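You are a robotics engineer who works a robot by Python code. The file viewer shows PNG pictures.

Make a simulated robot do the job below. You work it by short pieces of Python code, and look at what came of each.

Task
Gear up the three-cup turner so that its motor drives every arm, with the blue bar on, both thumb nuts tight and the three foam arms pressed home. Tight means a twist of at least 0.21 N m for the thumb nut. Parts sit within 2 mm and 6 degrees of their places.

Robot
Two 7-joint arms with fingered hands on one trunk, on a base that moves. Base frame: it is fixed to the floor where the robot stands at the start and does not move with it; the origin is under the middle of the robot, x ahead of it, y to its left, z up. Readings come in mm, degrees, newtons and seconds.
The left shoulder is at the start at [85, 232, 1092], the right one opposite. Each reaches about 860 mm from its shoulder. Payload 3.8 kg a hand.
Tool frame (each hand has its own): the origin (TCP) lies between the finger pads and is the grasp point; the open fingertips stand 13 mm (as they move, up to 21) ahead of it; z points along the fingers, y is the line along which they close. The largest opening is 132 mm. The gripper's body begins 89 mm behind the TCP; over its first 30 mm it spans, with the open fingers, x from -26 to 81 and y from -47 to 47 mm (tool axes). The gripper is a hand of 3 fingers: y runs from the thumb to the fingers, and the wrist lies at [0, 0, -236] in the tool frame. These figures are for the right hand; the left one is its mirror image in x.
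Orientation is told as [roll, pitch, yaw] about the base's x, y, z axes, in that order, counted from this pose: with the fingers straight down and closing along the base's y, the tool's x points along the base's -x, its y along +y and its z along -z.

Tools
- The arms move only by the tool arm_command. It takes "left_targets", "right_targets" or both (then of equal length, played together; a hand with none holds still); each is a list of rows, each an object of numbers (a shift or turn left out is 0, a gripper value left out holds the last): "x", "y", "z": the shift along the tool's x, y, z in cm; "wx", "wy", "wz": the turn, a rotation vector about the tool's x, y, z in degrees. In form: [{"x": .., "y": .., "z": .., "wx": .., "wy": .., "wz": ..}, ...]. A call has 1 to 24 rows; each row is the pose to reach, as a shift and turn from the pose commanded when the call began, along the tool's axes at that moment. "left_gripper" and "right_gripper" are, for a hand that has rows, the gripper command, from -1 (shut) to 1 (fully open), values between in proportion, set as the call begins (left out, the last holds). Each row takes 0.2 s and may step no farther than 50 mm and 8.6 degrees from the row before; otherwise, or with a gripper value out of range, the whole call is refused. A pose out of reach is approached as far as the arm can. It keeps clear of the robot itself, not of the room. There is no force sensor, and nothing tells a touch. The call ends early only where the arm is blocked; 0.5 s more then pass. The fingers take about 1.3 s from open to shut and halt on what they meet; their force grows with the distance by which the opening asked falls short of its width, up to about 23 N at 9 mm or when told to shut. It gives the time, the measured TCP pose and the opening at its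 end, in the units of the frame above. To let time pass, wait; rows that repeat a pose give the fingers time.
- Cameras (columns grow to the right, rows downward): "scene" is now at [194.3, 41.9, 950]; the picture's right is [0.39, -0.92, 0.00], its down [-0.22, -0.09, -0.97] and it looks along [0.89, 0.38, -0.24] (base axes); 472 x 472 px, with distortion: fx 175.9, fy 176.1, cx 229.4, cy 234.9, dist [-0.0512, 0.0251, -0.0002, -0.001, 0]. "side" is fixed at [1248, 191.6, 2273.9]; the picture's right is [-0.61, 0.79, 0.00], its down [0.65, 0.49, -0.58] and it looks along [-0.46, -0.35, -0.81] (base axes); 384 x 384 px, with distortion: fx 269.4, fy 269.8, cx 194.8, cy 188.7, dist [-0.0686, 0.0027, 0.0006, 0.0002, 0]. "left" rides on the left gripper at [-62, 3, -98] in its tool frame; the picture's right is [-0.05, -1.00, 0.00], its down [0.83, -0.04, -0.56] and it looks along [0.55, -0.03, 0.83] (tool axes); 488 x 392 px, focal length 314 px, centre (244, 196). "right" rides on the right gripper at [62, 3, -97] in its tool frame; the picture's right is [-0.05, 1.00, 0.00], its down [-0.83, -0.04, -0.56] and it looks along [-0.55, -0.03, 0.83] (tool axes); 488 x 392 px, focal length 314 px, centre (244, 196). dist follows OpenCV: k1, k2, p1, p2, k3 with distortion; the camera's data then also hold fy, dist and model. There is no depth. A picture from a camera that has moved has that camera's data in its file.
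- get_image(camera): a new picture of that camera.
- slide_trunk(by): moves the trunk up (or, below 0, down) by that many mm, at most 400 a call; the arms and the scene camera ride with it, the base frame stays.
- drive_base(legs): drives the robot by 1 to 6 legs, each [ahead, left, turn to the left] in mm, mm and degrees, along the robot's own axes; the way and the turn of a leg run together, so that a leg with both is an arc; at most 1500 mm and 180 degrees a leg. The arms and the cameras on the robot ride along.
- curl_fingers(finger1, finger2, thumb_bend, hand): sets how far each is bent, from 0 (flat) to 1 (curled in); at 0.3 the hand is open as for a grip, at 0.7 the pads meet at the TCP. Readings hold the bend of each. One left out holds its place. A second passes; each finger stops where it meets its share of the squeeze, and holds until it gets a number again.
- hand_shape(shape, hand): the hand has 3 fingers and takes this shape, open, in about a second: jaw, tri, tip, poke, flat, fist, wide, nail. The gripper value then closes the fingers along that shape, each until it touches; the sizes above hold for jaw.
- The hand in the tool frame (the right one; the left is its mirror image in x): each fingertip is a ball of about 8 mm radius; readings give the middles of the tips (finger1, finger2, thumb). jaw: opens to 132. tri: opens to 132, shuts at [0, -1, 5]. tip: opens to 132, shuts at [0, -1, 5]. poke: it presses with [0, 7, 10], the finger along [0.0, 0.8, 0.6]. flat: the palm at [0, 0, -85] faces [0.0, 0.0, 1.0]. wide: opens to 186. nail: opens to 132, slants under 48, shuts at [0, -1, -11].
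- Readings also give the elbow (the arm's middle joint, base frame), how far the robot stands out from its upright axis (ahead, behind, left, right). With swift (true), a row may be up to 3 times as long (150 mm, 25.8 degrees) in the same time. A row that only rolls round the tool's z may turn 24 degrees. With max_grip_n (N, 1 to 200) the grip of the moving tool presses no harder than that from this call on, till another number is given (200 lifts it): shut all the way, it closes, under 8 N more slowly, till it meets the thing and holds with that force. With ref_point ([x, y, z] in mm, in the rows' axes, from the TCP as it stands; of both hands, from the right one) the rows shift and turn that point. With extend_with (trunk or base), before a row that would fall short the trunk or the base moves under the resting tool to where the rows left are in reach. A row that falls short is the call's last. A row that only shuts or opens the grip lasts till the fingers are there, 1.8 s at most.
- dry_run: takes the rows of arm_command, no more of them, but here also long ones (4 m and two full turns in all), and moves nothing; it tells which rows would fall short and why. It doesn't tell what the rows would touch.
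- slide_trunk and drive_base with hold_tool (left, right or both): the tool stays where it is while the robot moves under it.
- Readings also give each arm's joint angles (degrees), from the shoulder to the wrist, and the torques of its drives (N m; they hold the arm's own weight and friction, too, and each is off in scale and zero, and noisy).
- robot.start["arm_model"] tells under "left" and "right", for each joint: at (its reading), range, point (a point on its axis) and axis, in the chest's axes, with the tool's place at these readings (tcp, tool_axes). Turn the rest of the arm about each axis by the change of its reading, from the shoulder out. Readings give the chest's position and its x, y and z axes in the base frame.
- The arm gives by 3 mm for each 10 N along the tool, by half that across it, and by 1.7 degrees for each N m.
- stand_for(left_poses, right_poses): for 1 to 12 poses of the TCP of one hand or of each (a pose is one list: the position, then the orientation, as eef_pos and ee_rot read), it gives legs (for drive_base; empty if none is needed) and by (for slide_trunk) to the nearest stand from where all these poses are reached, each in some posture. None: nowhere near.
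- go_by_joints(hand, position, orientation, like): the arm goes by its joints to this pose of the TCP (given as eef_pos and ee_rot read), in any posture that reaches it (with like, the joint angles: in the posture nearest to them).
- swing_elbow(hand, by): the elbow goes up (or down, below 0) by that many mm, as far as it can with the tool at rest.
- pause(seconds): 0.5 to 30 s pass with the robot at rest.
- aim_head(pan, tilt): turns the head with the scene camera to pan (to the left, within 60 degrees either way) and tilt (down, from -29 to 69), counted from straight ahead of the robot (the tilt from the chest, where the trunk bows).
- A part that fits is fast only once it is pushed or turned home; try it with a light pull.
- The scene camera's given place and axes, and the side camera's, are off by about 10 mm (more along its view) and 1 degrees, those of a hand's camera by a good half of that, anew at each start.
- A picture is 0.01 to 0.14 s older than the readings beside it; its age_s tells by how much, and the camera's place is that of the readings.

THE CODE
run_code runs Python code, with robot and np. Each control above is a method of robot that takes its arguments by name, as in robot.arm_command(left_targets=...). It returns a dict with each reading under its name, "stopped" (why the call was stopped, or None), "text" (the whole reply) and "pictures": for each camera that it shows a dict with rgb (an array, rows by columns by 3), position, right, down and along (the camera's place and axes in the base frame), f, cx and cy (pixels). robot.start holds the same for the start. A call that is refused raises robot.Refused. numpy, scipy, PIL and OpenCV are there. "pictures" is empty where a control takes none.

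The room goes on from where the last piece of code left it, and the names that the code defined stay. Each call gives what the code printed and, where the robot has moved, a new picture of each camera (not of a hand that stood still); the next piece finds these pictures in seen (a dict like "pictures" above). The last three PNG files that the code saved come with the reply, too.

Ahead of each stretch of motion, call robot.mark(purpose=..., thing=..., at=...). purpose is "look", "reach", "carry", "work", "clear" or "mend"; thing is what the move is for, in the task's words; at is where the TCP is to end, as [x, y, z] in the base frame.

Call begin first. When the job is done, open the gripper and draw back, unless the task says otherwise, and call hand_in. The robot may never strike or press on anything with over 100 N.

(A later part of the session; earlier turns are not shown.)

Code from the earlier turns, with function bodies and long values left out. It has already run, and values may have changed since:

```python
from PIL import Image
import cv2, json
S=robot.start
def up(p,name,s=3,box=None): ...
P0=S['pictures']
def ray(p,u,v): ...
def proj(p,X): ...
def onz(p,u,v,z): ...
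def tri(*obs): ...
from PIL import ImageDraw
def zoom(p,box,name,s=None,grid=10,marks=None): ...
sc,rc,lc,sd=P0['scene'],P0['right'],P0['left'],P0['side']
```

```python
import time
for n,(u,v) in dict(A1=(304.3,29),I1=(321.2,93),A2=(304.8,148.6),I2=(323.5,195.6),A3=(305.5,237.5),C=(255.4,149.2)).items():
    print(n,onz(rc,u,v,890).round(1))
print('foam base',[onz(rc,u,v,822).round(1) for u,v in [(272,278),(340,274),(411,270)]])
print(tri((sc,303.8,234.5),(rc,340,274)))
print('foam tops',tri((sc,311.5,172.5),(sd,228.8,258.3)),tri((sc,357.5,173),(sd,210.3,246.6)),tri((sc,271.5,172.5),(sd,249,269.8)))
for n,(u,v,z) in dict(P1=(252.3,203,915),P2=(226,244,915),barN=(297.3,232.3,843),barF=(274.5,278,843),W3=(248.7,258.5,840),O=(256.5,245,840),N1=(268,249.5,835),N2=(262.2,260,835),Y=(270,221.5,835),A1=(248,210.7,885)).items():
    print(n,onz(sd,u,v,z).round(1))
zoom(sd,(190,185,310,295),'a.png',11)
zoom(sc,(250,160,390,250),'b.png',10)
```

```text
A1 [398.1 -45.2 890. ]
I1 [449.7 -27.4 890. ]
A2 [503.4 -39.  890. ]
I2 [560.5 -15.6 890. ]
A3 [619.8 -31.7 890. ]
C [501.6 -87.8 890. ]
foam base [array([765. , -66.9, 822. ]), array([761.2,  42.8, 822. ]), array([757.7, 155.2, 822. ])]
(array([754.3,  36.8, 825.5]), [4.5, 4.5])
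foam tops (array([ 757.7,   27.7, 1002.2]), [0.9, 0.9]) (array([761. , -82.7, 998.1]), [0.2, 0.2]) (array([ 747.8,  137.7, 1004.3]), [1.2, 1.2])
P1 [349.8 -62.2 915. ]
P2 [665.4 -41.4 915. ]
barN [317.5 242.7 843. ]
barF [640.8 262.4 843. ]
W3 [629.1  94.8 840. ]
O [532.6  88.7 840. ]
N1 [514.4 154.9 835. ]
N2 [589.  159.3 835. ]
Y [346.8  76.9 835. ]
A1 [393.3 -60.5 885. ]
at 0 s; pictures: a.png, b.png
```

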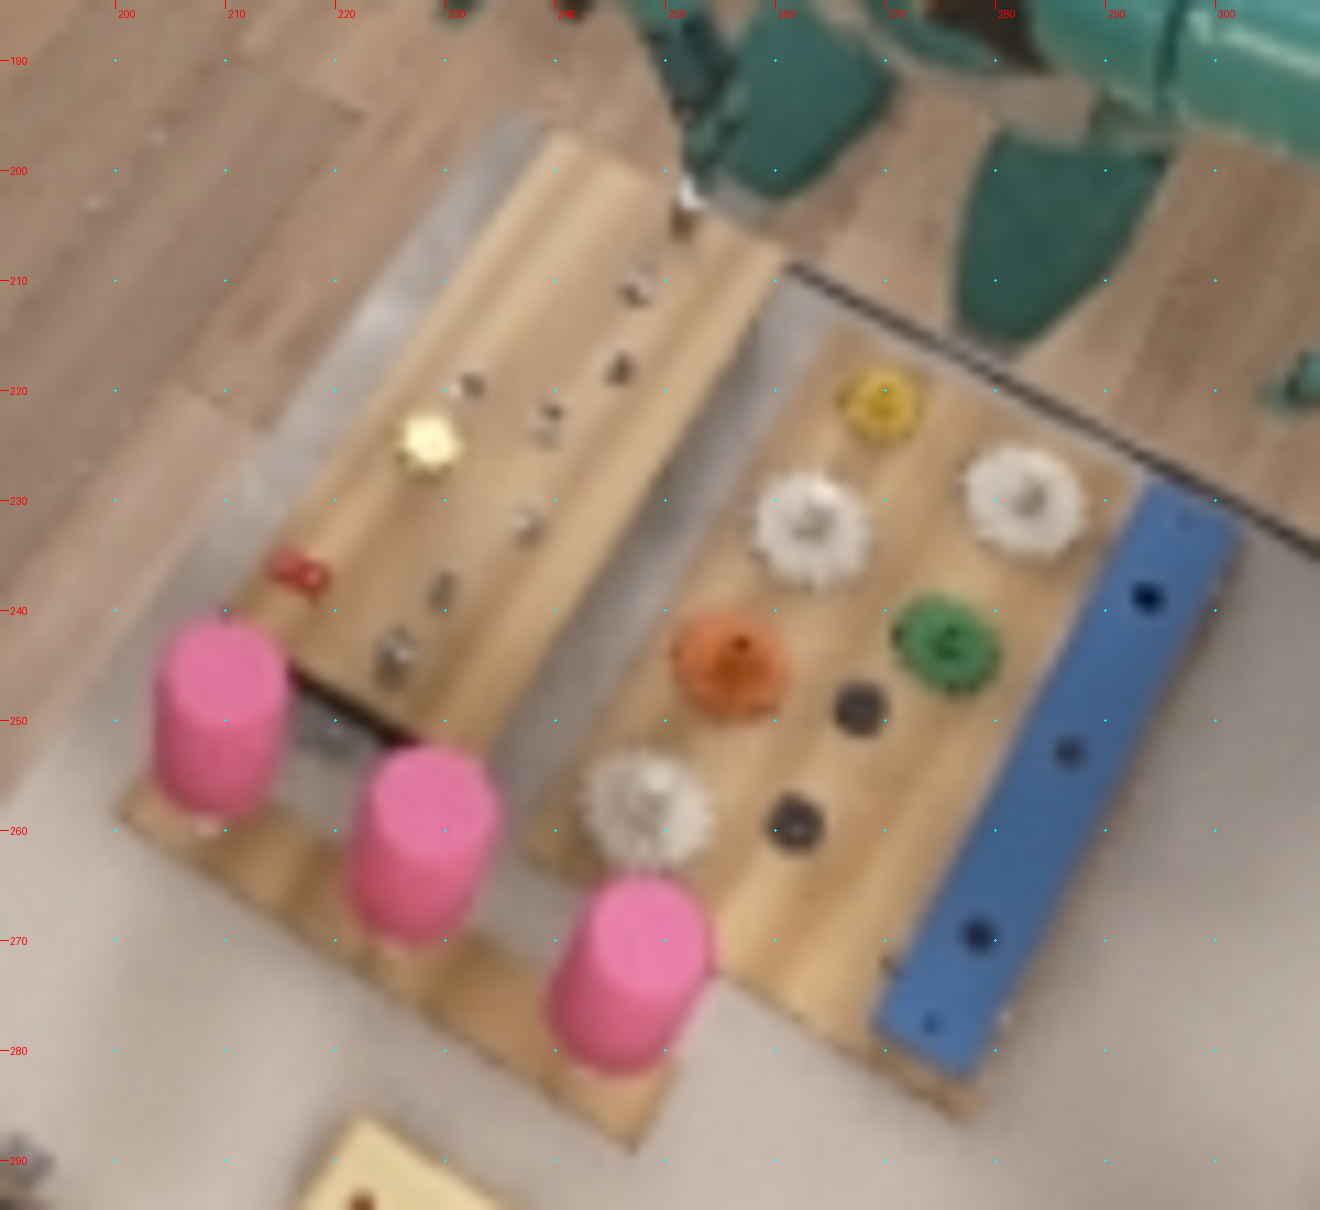

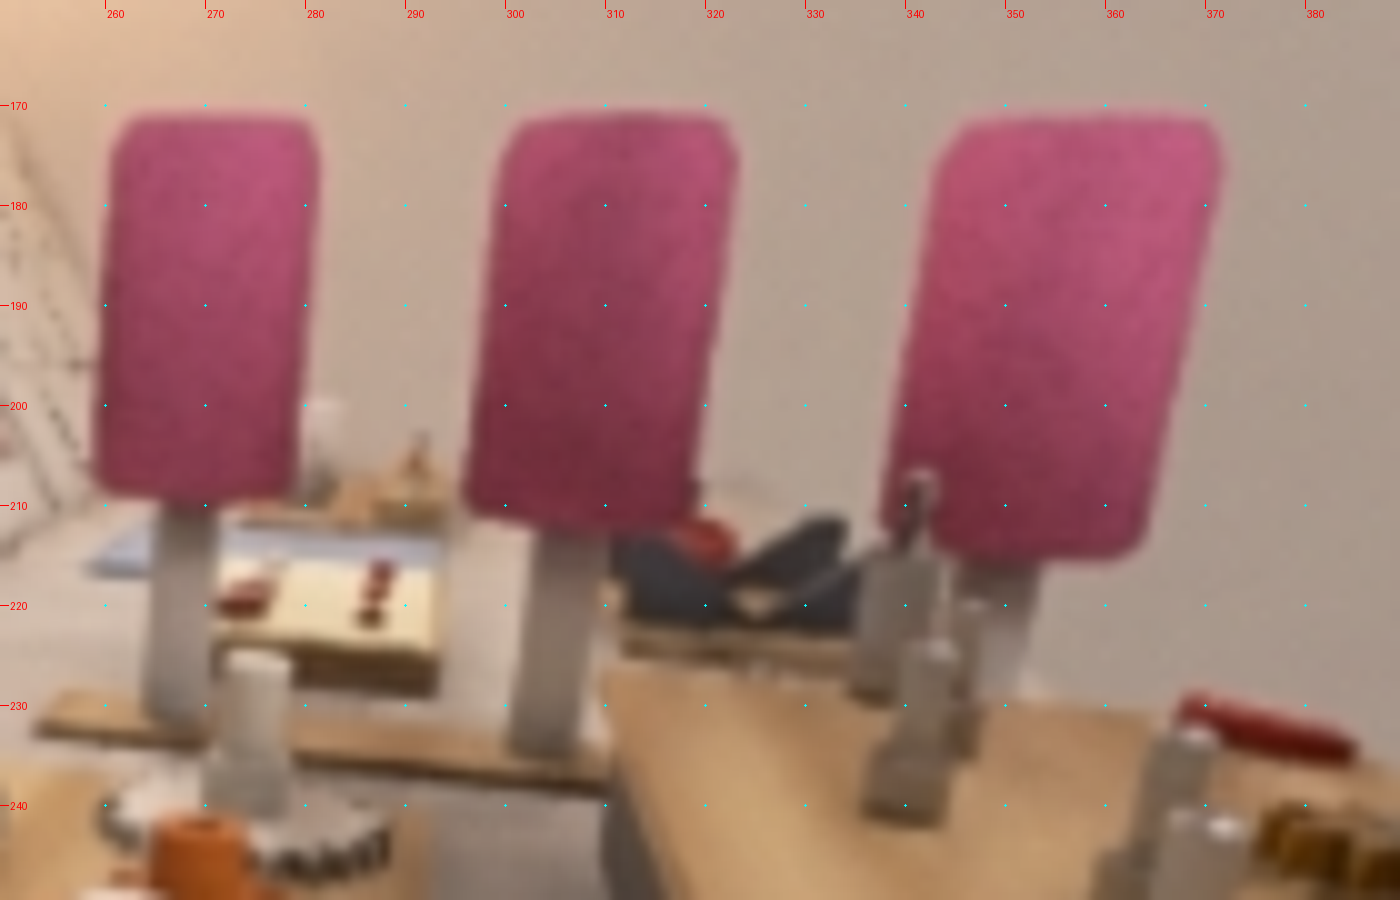

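```python
h=[onz(sd,u,v,843) for u,v in [(297.3,232.0),(293.9,238.8),(286.8,253),(278.5,269.5),(274.3,277.7)]]
print([round(float(np.linalg.norm(h[i+1]-h[i])),1) for i in range(4)])
from scipy.spatial.transform import Rotation as Rot
R0=np.diag([-1.,1,-1])
def Rof(e): return Rot.from_euler('xyz',e,degrees=True).as_matrix()@R0
def Eof(R): return Rot.from_matrix(R@R0.T).as_euler('xyz',degrees=True)
def sf(L=None,R=None):
    kw={}
    if L: kw['left_poses']=L
    if R: kw['right_poses']=R
    r=robot.stand_for(**kw); return r['text'] if isinstance(r,dict) else r
for n,p in dict(O=[533,95,845],Y=[349,86,838],W1=[353,180,860],W3=[629,100,860],G=[457,186,840],C=[501,-90,890],A3=[618,-35,915],P2=[665,-37,915],P1=[345,-52,915],N2=[589,165,835],bar=[480,260,840],F1=[760,-75,970],F2=[757,35,970],F3=[755,145,970],A3f=[618,-35,1070],A1f=[397,-48,1070]).items():
    print(n,'R:',sf(R=[p+[0,0,0]]),'| L:',sf(L=[p+[0,0,180]]))
```

```text
[52.7, 104.7, 113.7, 53.8]
O R: legs: [[0.0, 0.0, 15.0]]
by: 0.0 | L: legs: []
by: 0.0
Y R: legs: []
by: 0.0 | L: legs: []
by: 0.0
W1 R: legs: []
by: 0.0 | L: legs: []
by: 0.0
W3 R: legs: [[75.0, 150.0, 0.0]]
by: 0.0 | L: legs: [[0.0, 0.0, -15.0]]
by: 0.0
G R: legs: [[75.0, 75.0, 0.0]]
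by: 0.0 | L: legs: []
by: 0.0
C R: legs: []
by: 0.0 | L: legs: [[0.0, -75.0, 0.0]]
by: 0.0
A3 R: legs: [[75.0, 75.0, 0.0]]
by: 0.0 | L: legs: [[0.0, 0.0, -30.0]]
by: 0.0
P2 R: legs: [[0.0, 0.0, 30.0]]
by: 0.0 | L: legs: [[0.0, -75.0, 0.0], [0.0, 0.0, -30.0]]
by: 0.0
P1 R: legs: []
by: 0.0 | L: legs: []
by: 0.0
N2 R: legs: [[75.0, 150.0, 0.0]]
by: 0.0 | L: legs: []
by: -100.0
bar R: legs: [[75.0, 150.0, 0.0]]
by: 0.0 | L: legs: []
by: 0.0
F1 R: legs: [[75.0, 75.0, 0.0], [0.0, 0.0, 30.0]]
by: 0.0 | L: legs: [[225.0, -450.0, 0.0]]
by: 0.0
F2 R: legs: [[75.0, 150.0, 0.0], [0.0, 0.0, 30.0]]
by: 0.0 | L: legs: [[75.0, 75.0, 0.0], [0.0, 0.0, -60.0]]
by: 0.0
F3 R: legs: [[75.0, 75.0, 0.0], [0.0, 0.0, 60.0]]
by: 0.0 | L: legs: [[75.0, 75.0, 0.0], [0.0, 0.0, -30.0]]
by: 0.0
A3f R: legs: [[0.0, 0.0, 30.0]]
by: 0.0 | L: legs: [[0.0, -75.0, 0.0], [0.0, 0.0, -30.0]]
by: 0.0
A1f R: legs: []
by: 0.0 | L: legs: [[0.0, -75.0, 0.0]]
by: 0.0
at 0 s; pictures: scene, side
```

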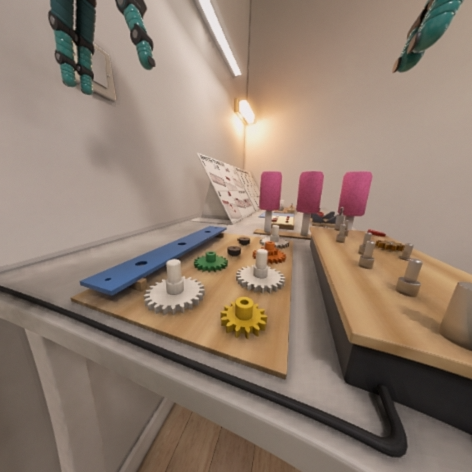

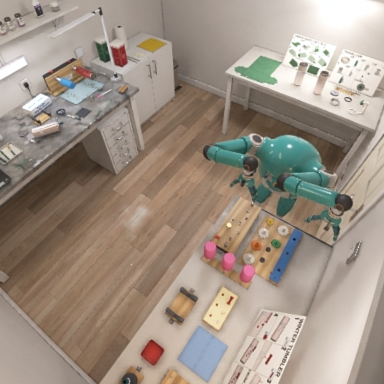

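```python
print('table right edge',[onz(rc,u,v,815).round(0) for u,v in [(154,0),(213,250),(245,390)]])
print('board right edge',[onz(rc,u,v,866).round(0) for u,v in [(192,0),(238.5,266),(347,258.5),(370,0)]])
print('table near edge',[onz(lc,u,v,815).round(0) for u,v in [(140,160),(300,159),(480,157)]])
print('wall',[onz(lc,u,v,815).round(0) for u,v in [(140,155),(103,0)]])
Lp=[[349,86,838,0,0,-90],[353,180,860,0,0,-90],[457,186,840,0,0,-90],[480,260,840,0,0,180],[505,-45,905,0,0,180],[345,-52,915,0,0,-90],[397,-48,905,0,0,-90]]
Rp=[[533,95,845,0,0,90],[629,100,860,0,0,90],[589,165,835,0,0,90],[501,-90,890,0,0,90],[665,-37,915,0,0,90],[760,-75,970,0,0,90],[755,145,970,0,0,90],[618,-35,1070,0,0,90],[397,-48,1070,0,0,90]]
print(sf(Lp,Rp))
print(sf(Lp,None))
print(sf(None,Rp))
print(sf(Lp+Rp[:5],None))
```

```text
table right edge [array([ 374., -180.,  815.]), array([ 705., -158.,  815.]), array([1152., -130.,  815.])]
board right edge [array([ 374., -136.,  866.]), array([ 689., -116.,  866.]), array([682.,  32., 866.]), array([382.,  12., 866.])]
table near edge [array([257., 471., 815.]), array([271., 244., 815.]), array([287.,  -9., 815.])]
wall [array([265., 470., 815.]), array([450., 486., 815.])]
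legs: None
by: None
legs: [[0.0, -75.0, 0.0]]
by: 0.0
legs: [[75.0, 150.0, 0.0], [0.0, 0.0, 30.0]]
by: 0.0
legs: [[0.0, -75.0, 0.0], [0.0, 0.0, -15.0]]
by: 0.0
at 0 s; pictures: scene, side
```

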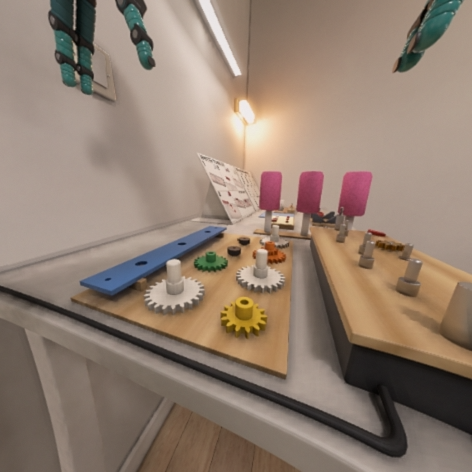

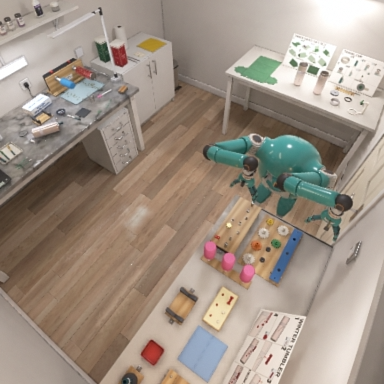

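```python
from scipy.optimize import least_squares
AM=S['arm_model']
def fk(side,q):
    m=AM[side]; R=np.eye(3); t=np.zeros(3); pts=[]
    for i in range(7):
        p=np.array(m['point'][i]); a=np.array(m['axis'][i]); a=a/np.linalg.norm(a)
        pts.append(R@p+t)
        Ri=Rot.from_rotvec(a*np.radians(q[i]-m['at'][i])).as_matrix()
        t=R@(p-Ri@p)+t; R=R@Ri
    return R@np.array(m['tcp'])+t, R@np.array(m['tool_axes']).T, pts
CH0=(np.array([40.7,0,1073.6]),np.array(S['chest axes']).T)
print(CH0[1]@fk('right',AM['right']['at'])[0]+CH0[0])
def Rz(a): return Rot.from_euler('z',a,degrees=True).as_matrix()
def chest_at(x,y,h): return Rz(h)@CH0[0]+np.array([x,y,0]), Rz(h)@CH0[1]
QN={'right':np.array([90,50,-50,90,100,-90,0.]),'left':np.array([90,50,50,90,-100,-90,0.])}
def ik(side,p,R,ch,q0=None,w=0.02):
    m=AM[side]; lo,hi=np.array(m['range']).T
    q0=QN[side] if q0 is None else np.array(q0,float)
    pc=ch[1].T@(np.array(p)-ch[0]); Rc=ch[1].T@R
    def f(q):
        a,b,_=fk(side,q)
        return np.r_[a-pc, 300*Rot.from_matrix(b@Rc.T).as_rotvec(), w*(q-q0)*np.array([1,1,1,1,1,1,.1])]
    r=least_squares(f,np.clip(q0,lo+.1,hi-.1),bounds=(lo,hi))
    el=ch[1]@fk(side,r.x)[2][3]+ch[0]
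    return r.x.round(0),round(float(np.linalg.norm(r.fun[:6])),1),el.round(0)
PT=dict(O=[533,95,845],Y=[349,86,838],W1=[353,180,860],W2=[441,97,860],W3=[629,100,860],G=[457,186,840],C=[501,-90,890],A3=[618,-35,915],P2=[665,-37,915],P1=[345,-52,915],N1=[518,165,835],N2=[589,165,835],bar=[480,260,840],F1=[760,-75,970],F1u=[760,-75,1050],F3=[755,145,970],A3f=[618,-35,1090],A1f=[397,-48,1090])
for st in [(400,-385,93.7),(500,-380,93.7)]:
    ch=chest_at(*st); print(st)
    for n,p in PT.items():
        print(n,ik('right',p,Rof([0,0,100]),ch), ik('left',p,Rof([0,0,-100]),ch)[:2] if st[0]==500 else '')
```

```text
[ 428.2704  -95.6    1075.0382]
(400, -385, 93.7)
O (array([ 92.,  62., -54., 113.,  86., -98., -26.]), 0.0, array([ 808.,  -15., 1040.])) 
Y (array([105.,  33., -64.,  95.,  83., -98., -14.]), 0.0, array([ 642.,   38., 1037.])) 
W1 (array([110.,  30., -64.,  71.,  83., -97., -32.]), 0.0, array([ 615.,   40., 1061.])) 
W2 (array([ 101.,   48.,  -59.,  105.,   86., -100.,  -19.]), 0.0, array([ 726.,   24., 1045.])) 
W3 (array([ 85.,  77., -49., 114.,  91., -96., -39.]), 0.0, array([ 873.,  -70., 1065.])) 
G (array([102.,  45., -61.,  84.,  83., -97., -36.]), 0.0, array([ 709.,   29., 1044.])) 
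C (array([  89.,   48.,  -39.,  144.,   99., -115.,   16.]), 7.1, array([751.,   7., 998.])) 
A3 (array([ 86.,  89., -39., 141., 107., -96., -20.]), 0.0, array([ 904., -114., 1111.])) 
P2 (array([ 87., 105., -45., 141., 109., -87., -34.]), 0.0, array([ 926., -182., 1156.])) 
P1 (array([ 112.,   31.,  -59.,  118.,   95., -104.,   15.]), 0.0, array([ 619.,   41., 1077.])) 
N1 (array([ 96.,  55., -58.,  95.,  84., -97., -37.]), 0.0, array([ 769.,    6., 1039.])) 
N2 (array([ 91.,  65., -55.,  98.,  85., -96., -43.]), 0.0, array([ 820.,  -23., 1044.])) 
bar (array([106.,  40., -63.,  62.,  82., -95., -53.]), 0.0, array([ 678.,   37., 1055.])) 
F1 (array([102., 131., -60., 138., 120., -89., -61.]), 0.0, array([ 926., -323., 1199.])) 
F1u (array([ 107.,  126.,  -49.,  129.,  128., -104.,  -58.]), 0.0, array([ 931., -303., 1194.])) 
F3 (array([  93.,   88.,  -45.,   94.,   98., -106.,  -65.]), 0.0, array([ 896., -104., 1119.])) 
A3f (array([ 119.,   86.,  -42.,  123.,  130., -115.,  -19.]), 0.0, array([ 873.,  -97., 1183.])) 
A1f (array([ 128.,   41.,  -46.,  109.,  118., -115.,   11.]), 0.0, array([ 652.,   23., 1188.])) 
(500, -380, 93.7)
O (array([100.,  47., -60., 106.,  85., -99., -17.]), 0.0, array([ 821.,   30., 1036.])) (array([155., -23., 147., 121., -75., -82., 172.]), 234.1)
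Y (array([112.,  17., -67.,  76.,  82., -96., -15.]), 0.0, array([ 642.,   33., 1049.])) (array([156., -22., 147., 129., -78., -70., 172.]), 116.7)
W1 (array([117.,  12., -67.,  47.,  83., -95., -36.]), 0.0, array([ 606.,   22., 1075.])) (array([154., -15., 147., 118., -77., -64., 172.]), 154.3)
W2 (array([107.,  32., -63.,  92.,  85., -99., -14.]), 0.0, array([ 732.,   45., 1051.])) (array([158., -23., 147., 127., -77., -77., 172.]), 174.4)
W3 (array([  94.,   62.,  -54.,  113.,   88., -100.,  -25.]), 0.0, array([ 904.,   -7., 1047.])) (array([154., -23., 147., 114., -74., -86., 172.]), 303.4)
G (array([108.,  30., -65.,  72.,  82., -96., -33.]), 0.0, array([ 719.,   45., 1050.])) (array([151., -23., 147., 115., -69., -70., 172.]), 201.0)
C (array([ 106.,   37.,  -58.,  134.,   95., -103.,   23.]), 0.0, array([ 759.,   44., 1055.])) (array([170., -23., 147., 144., -95., -88., 172.]), 203.4)
A3 (array([  98.,   63.,  -46.,  138.,  103., -104.,    2.]), 0.0, array([ 905.,   -6., 1072.])) (array([170., -23., 147., 139., -90., -96., 172.]), 295.3)
P2 (array([  92.,   74.,  -41.,  141.,  105., -102.,   -6.]), 0.0, array([ 956.,  -46., 1082.])) (array([170., -23., 147., 137., -90., -98., 172.]), 333.3)
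P1 (array([ 118.,   16.,  -63.,   99.,   92., -102.,   12.]), 0.0, array([ 626.,   30., 1088.])) (array([170., -23., 143., 144., -97., -77., 172.]), 93.7)
N1 (array([103.,  41., -62.,  87.,  82., -97., -30.]), 0.0, array([ 787.,   38., 1040.])) (array([150., -23., 147., 113., -69., -75., 172.]), 231.0)
N2 (array([ 98.,  51., -59.,  94.,  83., -97., -33.]), 0.0, array([ 849.,   21., 1038.])) (array([148., -23., 147., 107., -67., -77., 172.]), 275.7)
bar (array([112.,  25., -66.,  47.,  82., -93., -51.]), 0.0, array([ 685.,   43., 1063.])) (array([147., -23., 147., 105., -62., -63., 172.]), 231.0)
F1 (array([ 79., 109., -22., 144., 124., -93., -31.]), 0.1, array([1028., -204., 1177.])) (array([ 170.,  -23.,  147.,  136.,  -91., -107.,  172.]), 414.7)
F1u (array([ 103.,  103.,  -29.,  135.,  133., -108.,  -26.]), 0.0, array([1020., -174., 1176.])) (array([ 170.,  -23.,  147.,  133.,  -90., -110.,  172.]), 426.7)
F3 (array([  98.,   77.,  -46.,  100.,   98., -109.,  -48.]), 0.0, array([ 958.,  -51., 1107.])) (array([162., -23., 147., 103., -72., -87., 172.]), 399.8)
A3f (array([ 123.,   64.,  -42.,  120.,  127., -115.,    0.]), 0.0, array([ 880.,  -11., 1184.])) (array([ 170.,  -23.,  122.,  128., -110., -115.,  172.]), 326.2)
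A1f (array([ 134.,   25.,  -50.,   94.,  111., -114.,   10.]), 0.0, array([ 658.,   18., 1197.])) (array([ 164.,  -23.,   96.,  127., -128., -115.,  172.]), 144.0)
at 0 s; pictures: none, as the robot has not moved
```

```python
for q in ([123,55,51,103,-112,-115,6],[123,55,-51,103,112,-115,-6],[90,50,50,90,-100,-90,0.]):
    a,b,pts=fk('left',q); print((CH0[1]@a+CH0[0]).round(0),Eof(CH0[1]@b).round(0),(CH0[1]@pts[3]+CH0[0]).round(0))
a,b,pts=fk('right',QN['right']); print((CH0[1]@a+CH0[0]).round(0),Eof(CH0[1]@b).round(0),(CH0[1]@pts[3]+CH0[0]).round(0))
```

```text
[ 143.  590. 1160.] [15. -8. 59.] [ 350.  396. 1179.]
[ 430.   97. 1071.] [  -0.   -0. -179.] [ 373.  357. 1172.]
[ 206.  710. 1213.] [71. 17. 42.] [ 351.  416. 1024.]
[504. -67. 840.] [ 12.  23. -30.] [ 367. -380. 1003.]
at 0 s; pictures: none, as the robot has not moved
```

```python
QN['left']=np.array([105,50,-55,100,95,-100,0.]);QN['right']=QN['left'].copy()
for st in [(545,-385,93.7)]:
    ch=chest_at(*st); print(st)
    for n,p in PT.items():
        if n[0]=='F' or n[-1]=='f': print(n,'R',*ik('right',p,Rof([0,0,94]),ch))
        else: print(n,'L',*ik('left',p,Rof([0,0,-86]),ch))
    print(*ik('left',PT['bar'],Rof([0,0,184]),ch),*ik('left',[505,-45,905],Rof([0,0,184]),ch))
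    print(*ik('left',PT['bar'],Rof([0,0,4]),ch),*ik('left',[505,-45,905],Rof([0,0,4]),ch))
print(sf([[480,260,840,0,0,184],[665,-37,915,0,0,-86],[345,-52,915,0,0,-86]],[[760,-75,970,0,0,94],[755,145,970,0,0,94],[397,-48,1070,0,0,94]]))
print(sf([[900,260,840,0,0,184],[1085,-7,915,0,0,-86]],[[1180,-45,970,0,0,94]]))
print(sf([[1500,330,840,0,0,184]]))
zoom(lc,(280,130,488,392),'a.png',4,grid=20)
zoom(sd,(180,110,384,280),'b.png',6,grid=20)
```

```text
(545, -385, 93.7)
O L [106.  34. -65.  94.  84. -97.  -8.] 0.0 [ 250.    5. 1047.]
Y L [ 94.  63. -58. 110.  87. -95. -22.] 0.0 [  94.  -69. 1048.]
W1 L [102.  53. -60.  85.  86. -97. -36.] 0.0 [ 145.  -32. 1060.]
W2 L [102.  48. -61. 103.  87. -99. -14.] 0.0 [ 169.  -20. 1053.]
W3 L [114.  18. -67.  76.  84. -97.  -8.] 0.0 [ 346.    8. 1064.]
G L [106.  38. -64.  77.  83. -96. -29.] 0.0 [ 2.250e+02 -1.000e+00  1.051e+03]
C L [ 107.   39.  -59.  133.   96. -102.   28.] 0.0 [ 223.   -0. 1064.]
A3 L [ 116.   22.  -62.  105.   93. -102.   19.] 0.0 [ 329.   10. 1088.]
P2 L [ 119.   15.  -63.   96.   92. -101.   18.] 0.0 [ 375.    4. 1093.]
P1 L [ 97.  74. -48. 139. 104. -99.  -1.] 0.0 [  56. -106. 1095.]
N1 L [107.  31. -66.  77.  83. -95. -22.] 0.0 [ 265.    7. 1048.]
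N2 L [112.  20. -67.  65.  82. -94. -22.] 0.0 [ 335.    9. 1054.]
bar L [113.  24. -66.  43.  82. -93. -47.] 0.0 [ 315.   11. 1066.]
F1 R [  89.   88.  -25.  144.  121. -104.   -6.] 0.0 [1044. -109. 1120.]
F1u R [ 112.   90.  -36.  135.  132. -109.   -7.] 0.0 [1034. -113. 1172.]
F3 R [ 104.   72.  -52.   99.   98. -107.  -37.] 0.0 [ 977.  -33. 1113.]
A3f R [ 125.   55.  -44.  116.  123. -115.   10.] 0.0 [ 879.    6. 1186.]
A1f R [ 137.   19.  -52.   83.  108. -113.   12.] 0.0 [ 665.   -0. 1203.]
[ 113.   24.  -66.   43.   82.  -93. -137.] 0.0 [ 315.   11. 1066.] [ 108.   41.  -58.  125.   96. -103.  -72.] 0.0 [ 2.170e+02 -1.000e+00  1.073e+03]
[113.  24. -66.  43.  82. -93.  43.] 0.0 [ 315.   11. 1066.] [ 109.   41.  -58.  125.   96. -103.  108.] 0.0 [ 2.170e+02 -1.000e+00  1.074e+03]
legs: [[675.0, -300.0, 0.0], [0.0, 0.0, 90.0]]
by: 100.0
legs: [[750.0, -300.0, 0.0], [0.0, 0.0, 30.0]]
by: 0.0
legs: [[1125.0, -300.0, 0.0]]
by: 0.0
at 0 s; pictures: scene, side, a.png, b.png
```

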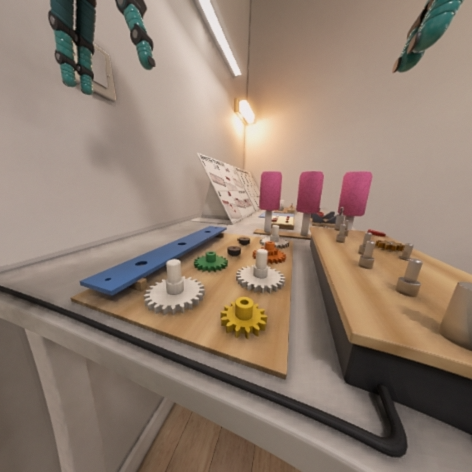

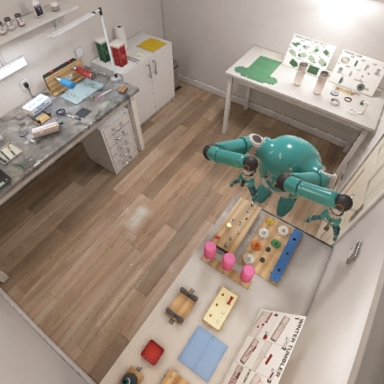

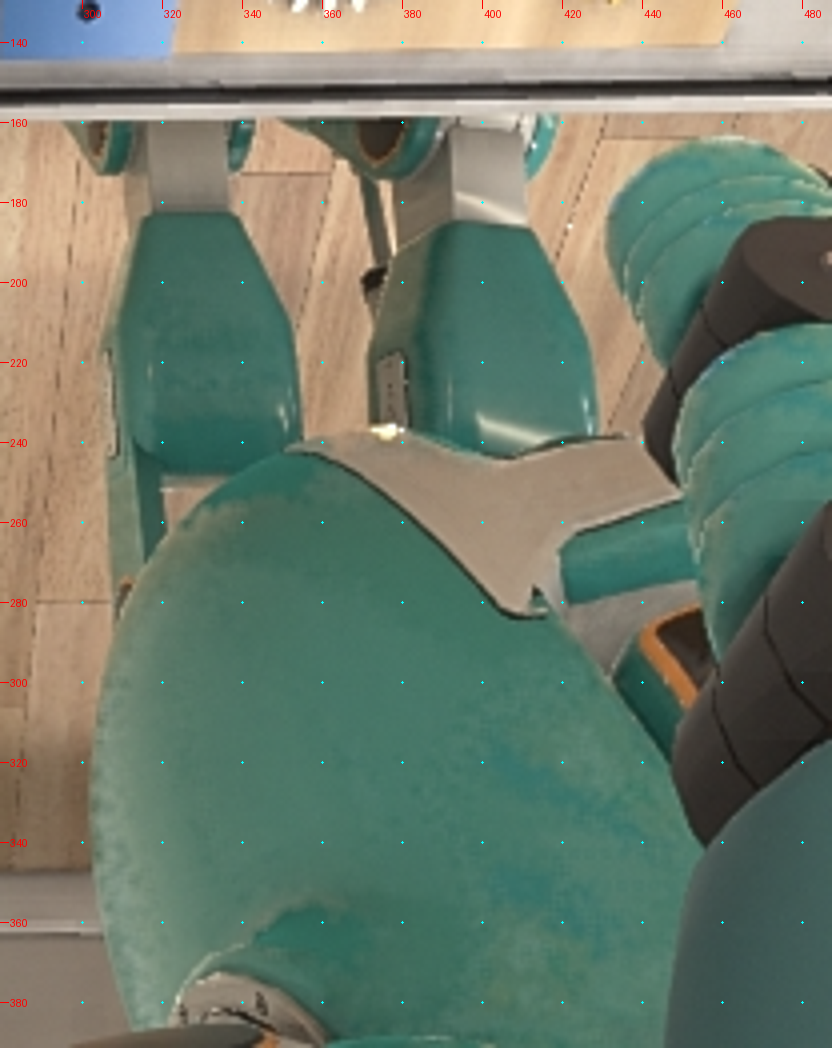

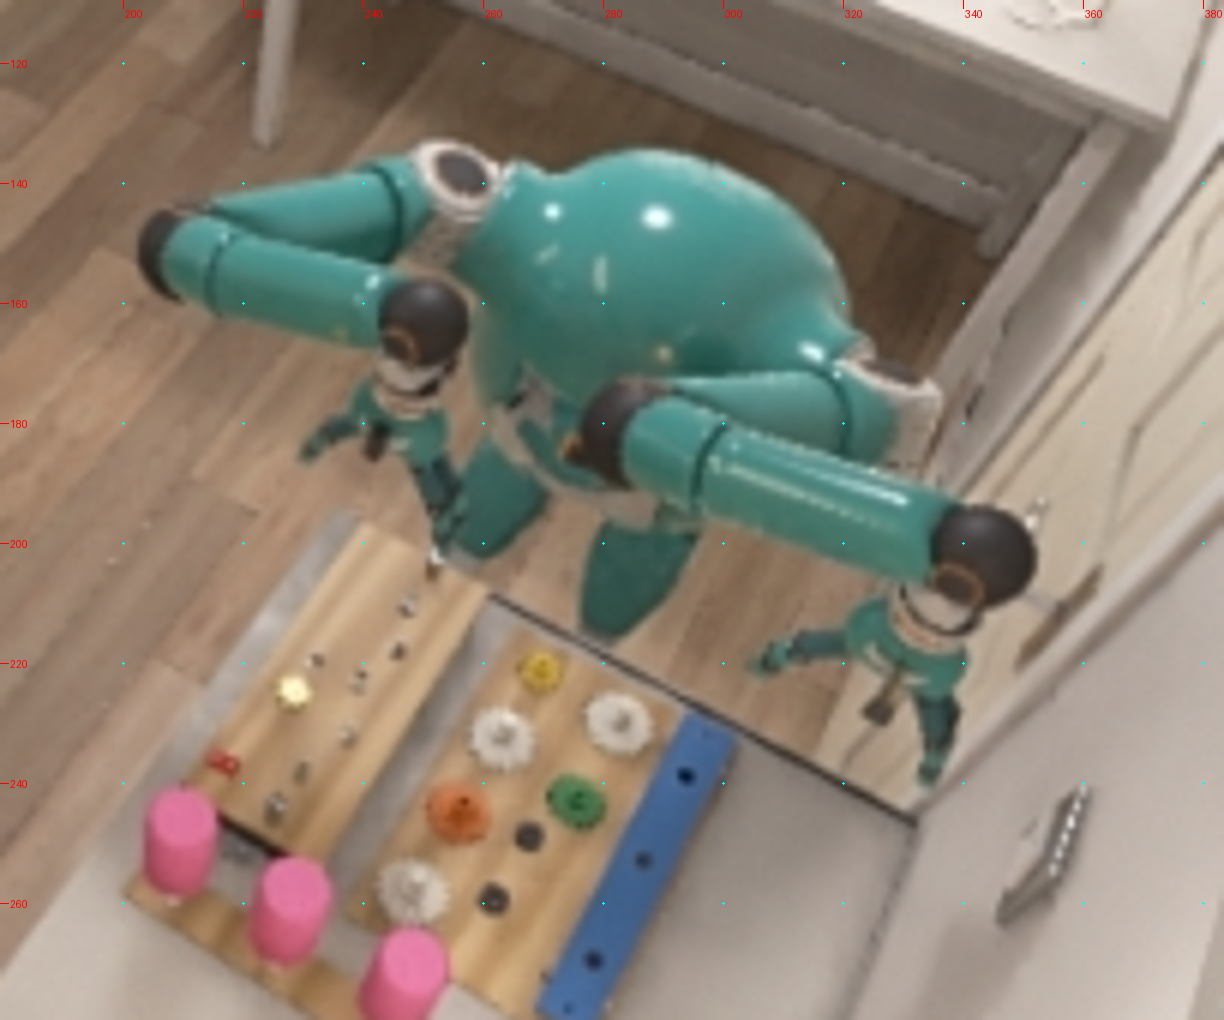

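```python
print(tri((sd,281.3,214.5),(lc,326,182)),tri((sd,260,202),(lc,401,185)))
def sim(legs,st=(0,0,0)):
    x,y,h=st;out=[]
    for a,l,t in legs:
        for i in range(200):
            hh=np.radians(h+t/400); x+=(a*np.cos(hh)-l*np.sin(hh))/200; y+=(a*np.sin(hh)+l*np.cos(hh))/200; h+=t/200; out.append((x,y,h))
    return np.array(out)
for legs in ([[0,-230,0],[0,-700,93.7],[280,0,0]],[[0,-150,0],[0,-785,93.7],[250,-16,0]]):
    o=sim(legs); print(o[[199,399,-1]].round(0),np.hypot(o[:,0]-297,o[:,1]+186).min())
print([onz(sd,u,v,0).round(0) for u,v in [(138,217),(100,150),(135,168),(224,134),(175,100),(60,330)]])
```

```text
(array([ 46. ,  93.6, 509. ]), [8.0, 8.0]) (array([ 65.2, -88. , 538.2]), [7.1, 7.1])
[[   0. -230.    0.]
 [ 456. -657.   94.]
 [ 438. -378.   94.]] 237.75207023617833
[[   0. -150.    0.]
 [ 511. -629.   94.]
 [ 511. -379.   94.]] 287.7112054492138
[array([  558., -1030.,     0.]), array([  189., -2017.,     0.]), array([  135., -1492.,     0.]), array([ -911., -1014.,     0.]), array([-1065., -1923.,     0.]), array([1661., -810.,    0.])]
at 0 s; pictures: none, as the robot has not moved
```

```python
robot.mark(purpose='reach',thing='three-cup turner and its gears',at=[189,6,1117])
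r=robot.drive_base(legs=[[0,-120,0],[0,-862,93.7],[262,0,0]])
print(r['text'])
```

```text
time_s: 11.2
left_eef_pos: [201.3, -3.7, 1118.4]
left_ee_rot: [0.0, -0.1, 93.3]
left_width: 131.8
left_shape: jaw
left_bend: [0.3, 0.3, 0.3]
left_fingertips: [[-12.0, 74.1, 4.8], [12.3, 73.7, 5.7], [0.0, -75.6, 4.2]]
left_joint angles: [145.7, -3.0, 81.5, 104.4, -119.9, -115.2, 9.2]
left_joint torques: [13.5, 3.06, -5.49, -3.05, -0.09, 0.02, 0.05]
left_elbow: [458.0, -57.9, 1215.6]
right_eef_pos: [624.7, 41.6, 1074.3]
right_ee_rot: [0.0, 0.0, 93.3]
right_width: 131.7
right_shape: jaw
right_bend: [0.3, 0.3, 0.3]
right_fingertips: [[12.2, 74.1, 5.9], [-11.4, 73.9, 4.8], [0.0, -74.9, 4.2]]
right_joint angles: [123.5, 54.8, -50.7, 103.1, 112.1, -115.2, -6.0]
right_joint torques: [17.23, 4.92, 6.92, -2.29, 0.07, 0.15, 0.02]
right_elbow: [884.9, -4.2, 1173.4]
trunk travel left (down, up): [-375.0, 107.0]
robot x, y, heading: [549.9, -393.1, 93.3]
stands out: [496.0, 280.0, 414.0, 426.0]
chest position: [551.2, -350.5, 1074.3]
chest axes: [[-0.0509, 0.8912, -0.4508], [-0.9984, -0.057, 0.0], [-0.0257, 0.4501, 0.8926]]
head pan, tilt: [22.8, 14.0]
cut short: leg 2
at 11 s; pictures: scene, right, left, side
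```

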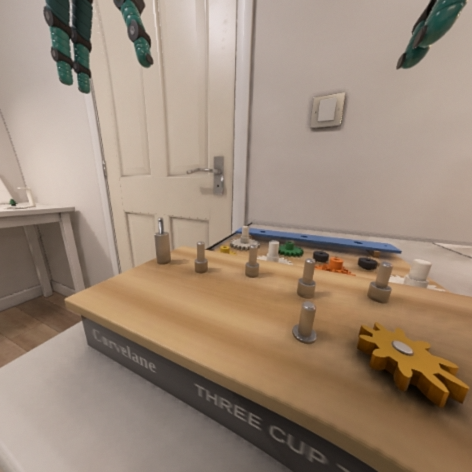

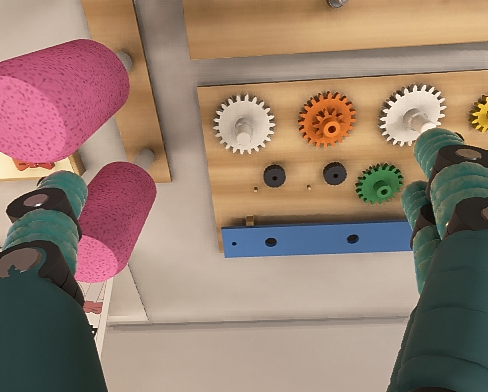

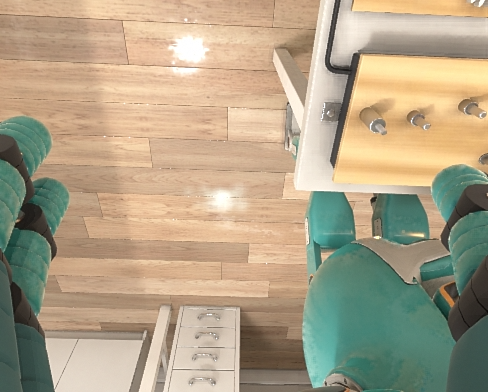

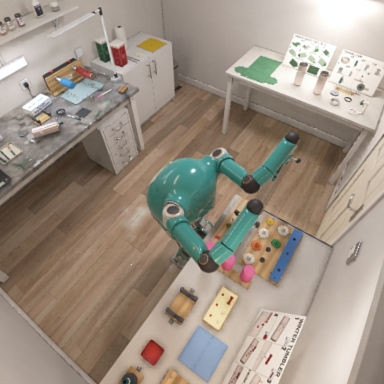

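```python
print(r['stopped'],[k for k in r.keys() if k not in S])
P1=dict(seen)
a=P0['side']['rgb'].astype(int);b=P1['side']['rgb'].astype(int)
im=np.concatenate([a[190:384,100:320],b[190:384,100:320],np.clip(abs(a-b)*3,0,255)[190:384,100:320]],1).astype(np.uint8)
up(im,'a.png',2.2)
zoom(P1['right'],(190,70,430,270),'b.png',6)
zoom(P1['scene'],(140,200,472,420),'c.png',4)
print(P1['scene']['position'])
```

```text
None ['cut short']
[ 500.7 -200.6  949.8]
at 11 s; pictures: a.png, b.png, c.png
```

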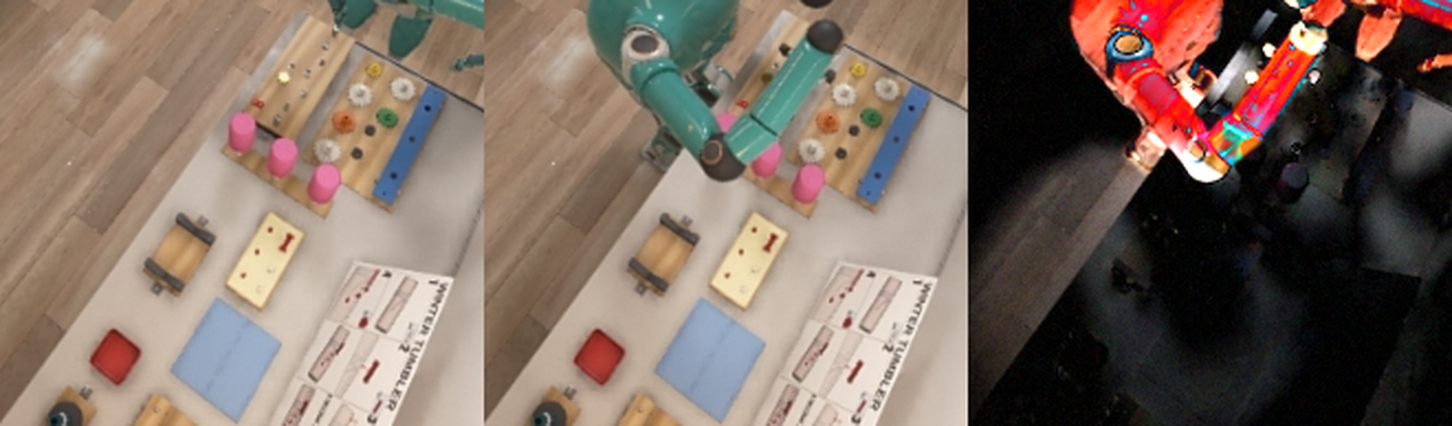

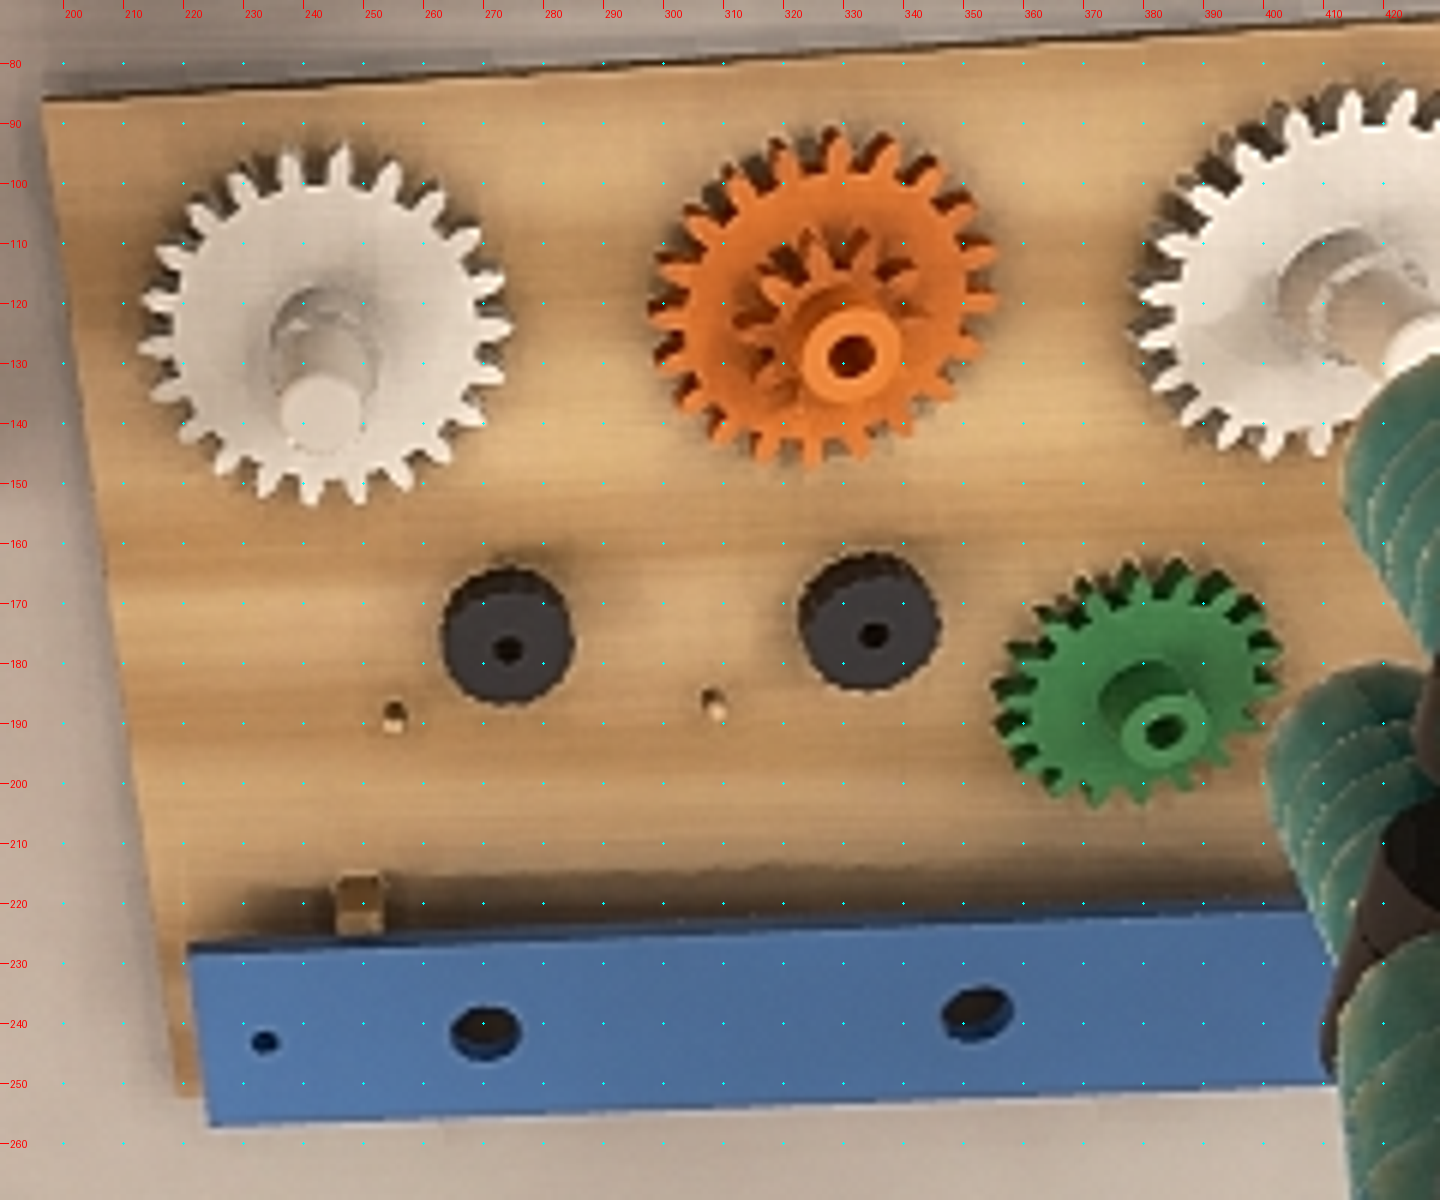

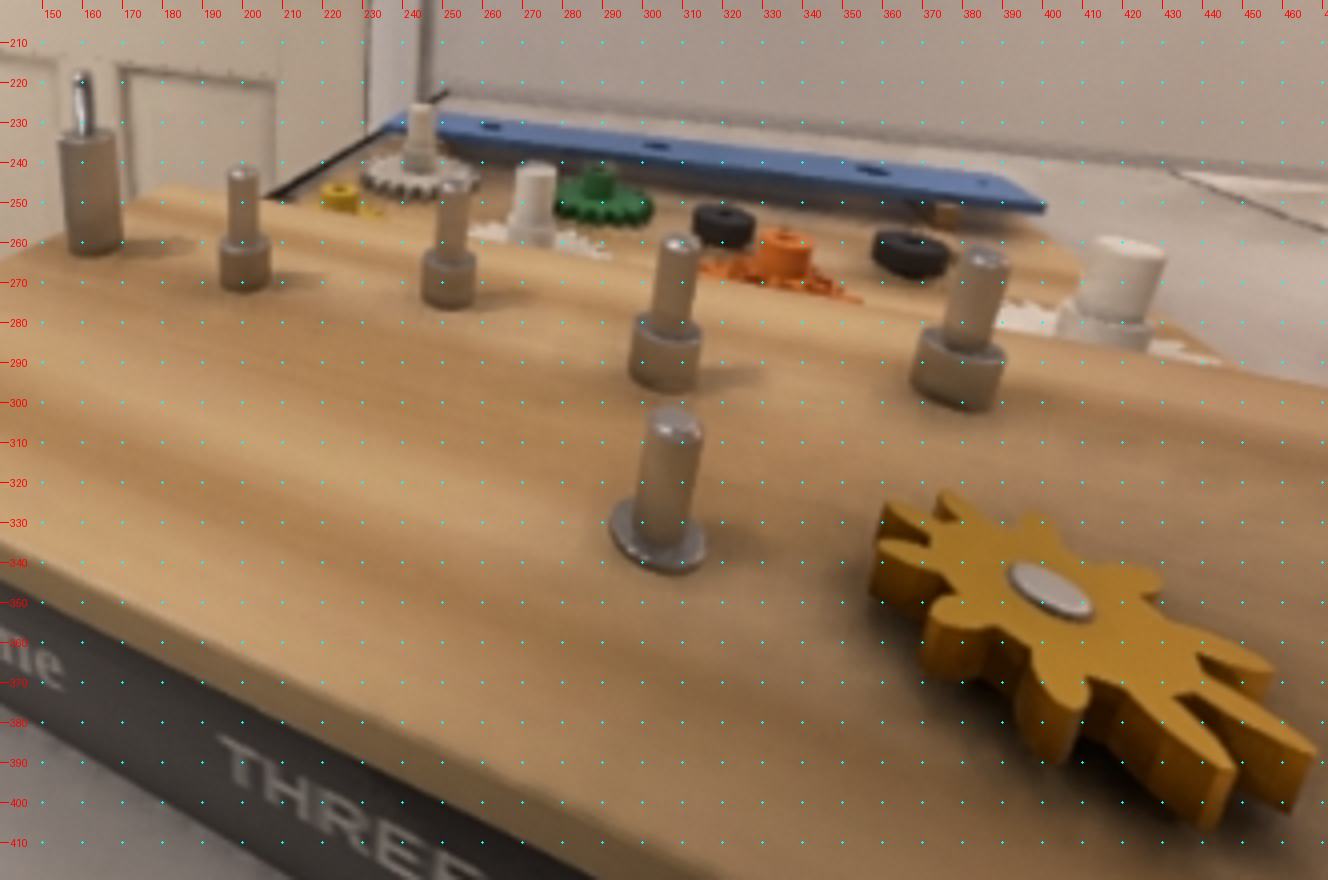

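```python
def chest(r): return np.array(r['chest position']),np.array(r['chest axes']).T
CH=chest(r); last=r
q0=np.array(r['left_joint angles'])
for tgt in ([505,20,1020],[400,20,1060]):
    q1,e,el=ik('left',tgt,Rof([0,0,-86.7]),CH); print(q1,e,el)
    for t in np.linspace(0,1,9):
        a,b,pts=fk('left',q0+(q1-q0)*t)
        print(round(t,2),(CH[1]@a+CH[0]).round(0),(CH[1]@b)[:,2].round(2),'el',(CH[1]@pts[3]+CH[0]).round(0),'wr',(CH[1]@pts[5]+CH[0]).round(0))
```

```text
[ 120.   43.  -52.  105.  105. -111.    3.] 0.0 [ 230.  -10. 1142.]
0.0 [ 200.   -3. 1118.] [ 0.  0. -1.] el [ 460.  -56. 1214.] wr [ 200.   -3. 1354.]
0.12 [ 157.   63. 1207.] [-0.19  0.5  -0.84] el [ 430.  -43. 1216.] wr [ 200.  -56. 1406.]
0.25 [ 151.   93. 1335.] [-0.32  0.82 -0.47] el [ 402.  -32. 1214.] wr [ 227. -101. 1446.]
0.38 [ 213.   97. 1451.] [-0.26  0.96 -0.08] el [ 375.  -23. 1209.] wr [ 275. -131. 1469.]
0.5 [ 332.   97. 1501.] [-0.02  0.99  0.12] el [ 348.  -16. 1201.] wr [ 337. -138. 1474.]
0.62 [ 463.  106. 1453.] [ 0.26  0.97 -0.01] el [ 320.  -11. 1190.] wr [ 402. -122. 1455.]
0.75 [ 549.  113. 1321.] [ 0.38  0.84 -0.39] el [ 292.   -7. 1176.] wr [ 458.  -85. 1413.]
0.88 [ 559.   89. 1155.] [ 0.27  0.52 -0.81] el [ 263.   -7. 1160.] wr [ 496.  -35. 1346.]
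1.0 [ 508.   21. 1023.] [ 0.01  0.01 -1.  ] el [ 232.  -10. 1143.] wr [ 506.   19. 1260.]
[ 119.   61.  -48.  109.  113. -115.   -7.] 0.0 [ 144.  -53. 1160.]
0.0 [ 200.   -3. 1118.] [ 0.  0. -1.] el [ 460.  -56. 1214.] wr [ 200.   -3. 1354.]
0.12 [ 144.   59. 1204.] [-0.17  0.52 -0.84] el [ 418.  -40. 1219.] wr [ 184.  -63. 1403.]
0.25 [ 118.   80. 1332.] [-0.33  0.83 -0.46] el [ 377.  -28. 1219.] wr [ 196. -116. 1440.]
0.38 [ 159.   74. 1452.] [-0.31  0.95 -0.06] el [ 337.  -21. 1216.] wr [ 232. -150. 1465.]
0.5 [ 260.   74. 1507.] [-0.1   0.98  0.14] el [ 297.  -18. 1209.] wr [ 284. -159. 1473.]
0.62 [ 374.   94. 1466.] [0.15 0.99 0.02] el [ 257.  -20. 1200.] wr [ 338. -140. 1462.]
0.75 [ 443.  114. 1340.] [ 0.26  0.89 -0.38] el [ 218.  -26. 1188.] wr [ 382.  -97. 1429.]
0.88 [ 444.   95. 1182.] [ 0.17  0.56 -0.81] el [ 180.  -37. 1175.] wr [ 404.  -39. 1373.]
1.0 [ 398.   21. 1061.] [-0. -0. -1.] el [ 142.  -55. 1162.] wr [ 398.   21. 1298.]
at 11 s; pictures: none, as the robot has not moved
```

```python
LOG=[]   # all pictures: (tag,cam,pic,reading)
def logpics(tag,pics,rd):
    for c,p in pics.items():
        LOG.append(dict(tag=tag,cam=c,p=p,rd={k:v for k,v in rd.items() if k not in('pictures','text')}))
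logpics('start',P0,S); logpics('drv',P1,r)
def meas(h,rd=None):
    rd=rd or last
    return np.array(rd[h+'_eef_pos'],float),Rof(rd[h+'_ee_rot'])
CMD={h:meas(h) for h in('left','right')}
def path(p0,R0_,wps,vmax=40,wmax=7.5,ease=True,n=None,blend=0):
    # wps: list of (pos,R); returns list of poses, smooth through the corners
    P=[np.array(p0,float)]+[np.array(w[0],float) for w in wps]; Rs=[R0_]+[w[1] for w in wps]
    dens=[]
    for i in range(len(wps)):
        rv=Rot.from_matrix(Rs[i].T@Rs[i+1]).as_rotvec()
        L=max(np.linalg.norm(P[i+1]-P[i])/vmax,np.degrees(np.linalg.norm(rv))/wmax,1e-3)
        dens.append((L,rv))
    cum=np.r_[0,np.cumsum([d[0] for d in dens])]; T=cum[-1]
    def at(s):
        s=min(max(s,0),T); i=min(np.searchsorted(cum,s,side='right')-1,len(wps)-1); f=(s-cum[i])/dens[i][0]
        return P[i]+(P[i+1]-P[i])*f, Rs[i]@Rot.from_rotvec(dens[i][1]*f).as_matrix()
    if n is None: n=int(np.ceil(T+(1.0 if ease and T>1 else 0)-1e-6))
    n=max(n,1)
    w=np.ones(n)
    if ease and n>=3: w[0]=w[-1]=0.5
    ss=np.cumsum(w)/w.sum()*T; out=[]
    for s in ss:
        p,R=at(s)
        if blend:
            b=min(blend,s,T-s)
            p=np.mean([at(s+d)[0] for d in np.linspace(-b,b,9)],0)
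        out.append((p,R))
    return out
def rows_of(h,poses):
    p0,Rc=CMD[h]; rows=[]
    for p,R in poses:
        d=Rc.T@(p-p0)/10; w=np.degrees(Rot.from_matrix(Rc.T@R).as_rotvec())
        rows.append(dict(x=float(d[0]),y=float(d[1]),z=float(d[2]),wx=float(w[0]),wy=float(w[1]),wz=float(w[2])))
    return rows
def brief(h,rd=None):
    rd=rd or last; p,R=meas(h,rd)
    print(f"t={rd['time_s']} {h} pos {p} rot {rd[h+'_ee_rot']} meas-cmd {(p-CMD[h][0]).round(1)} w {rd[h+'_width']} tips {rd[h+'_fingertips']}")
    print('   q',rd[h+'_joint angles'],'tq',rd[h+'_joint torques'],'el',rd[h+'_elbow'],'stopped',rd['stopped'],{k:rd[k] for k in rd if k not in S})
def play(h,poses,grip=None,tag=None,quiet=False,**kw):
    global last
    a={h+'_targets':rows_of(h,poses)}
    if grip is not None: a[h+'_gripper']=float(grip)
    rd=robot.arm_command(**a,**kw); last=rd
    CMD[h]=(np.array(poses[-1][0],float),poses[-1][1])
    if tag: logpics(tag,rd['pictures'],rd)
    if not quiet: brief(h)
    return rd
def move(h,wps,grip=None,tag=None,vmax=40,wmax=7.5,n=None,blend=0,quiet=False,**kw):
    return play(h,path(*CMD[h],wps,vmax,wmax,n=n,blend=blend),grip,tag,quiet,**kw)
def Y(yaw): return Rof([0,0,yaw])
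def G(w): return float(np.clip(w/66-1,-1,1))
def pic(tag,cam): return [l for l in LOG if l['tag']==tag and l['cam']==cam][-1]['p']
robot.mark(purpose='look',thing='three-cup turner',at=[625,42,1074])
r=robot.aim_head(pan=6,tilt=20); last=r; logpics('head',{'scene':r['pictures']['scene']},r); print(r['pictures'].keys())
robot.mark(purpose='clear',thing='room for the left hand over the turner',at=[885,-30,1075])
r=move('right',[([885,-30,1075],Y(93.3))],tag='park')
print(r['pictures'].keys())
```

```text
Traceback (most recent call last):
  File "code15", line 60, in <module>
    r=robot.aim_head(pan=6,tilt=20); last=r; logpics('head',{'scene':r['pictures']['scene']},r); print(r['pictures'].keys())
                                                                     ~~~~~~~~~~~~~^^^^^^^^^
KeyError: 'scene'
at 12 s; pictures: scene, side
```

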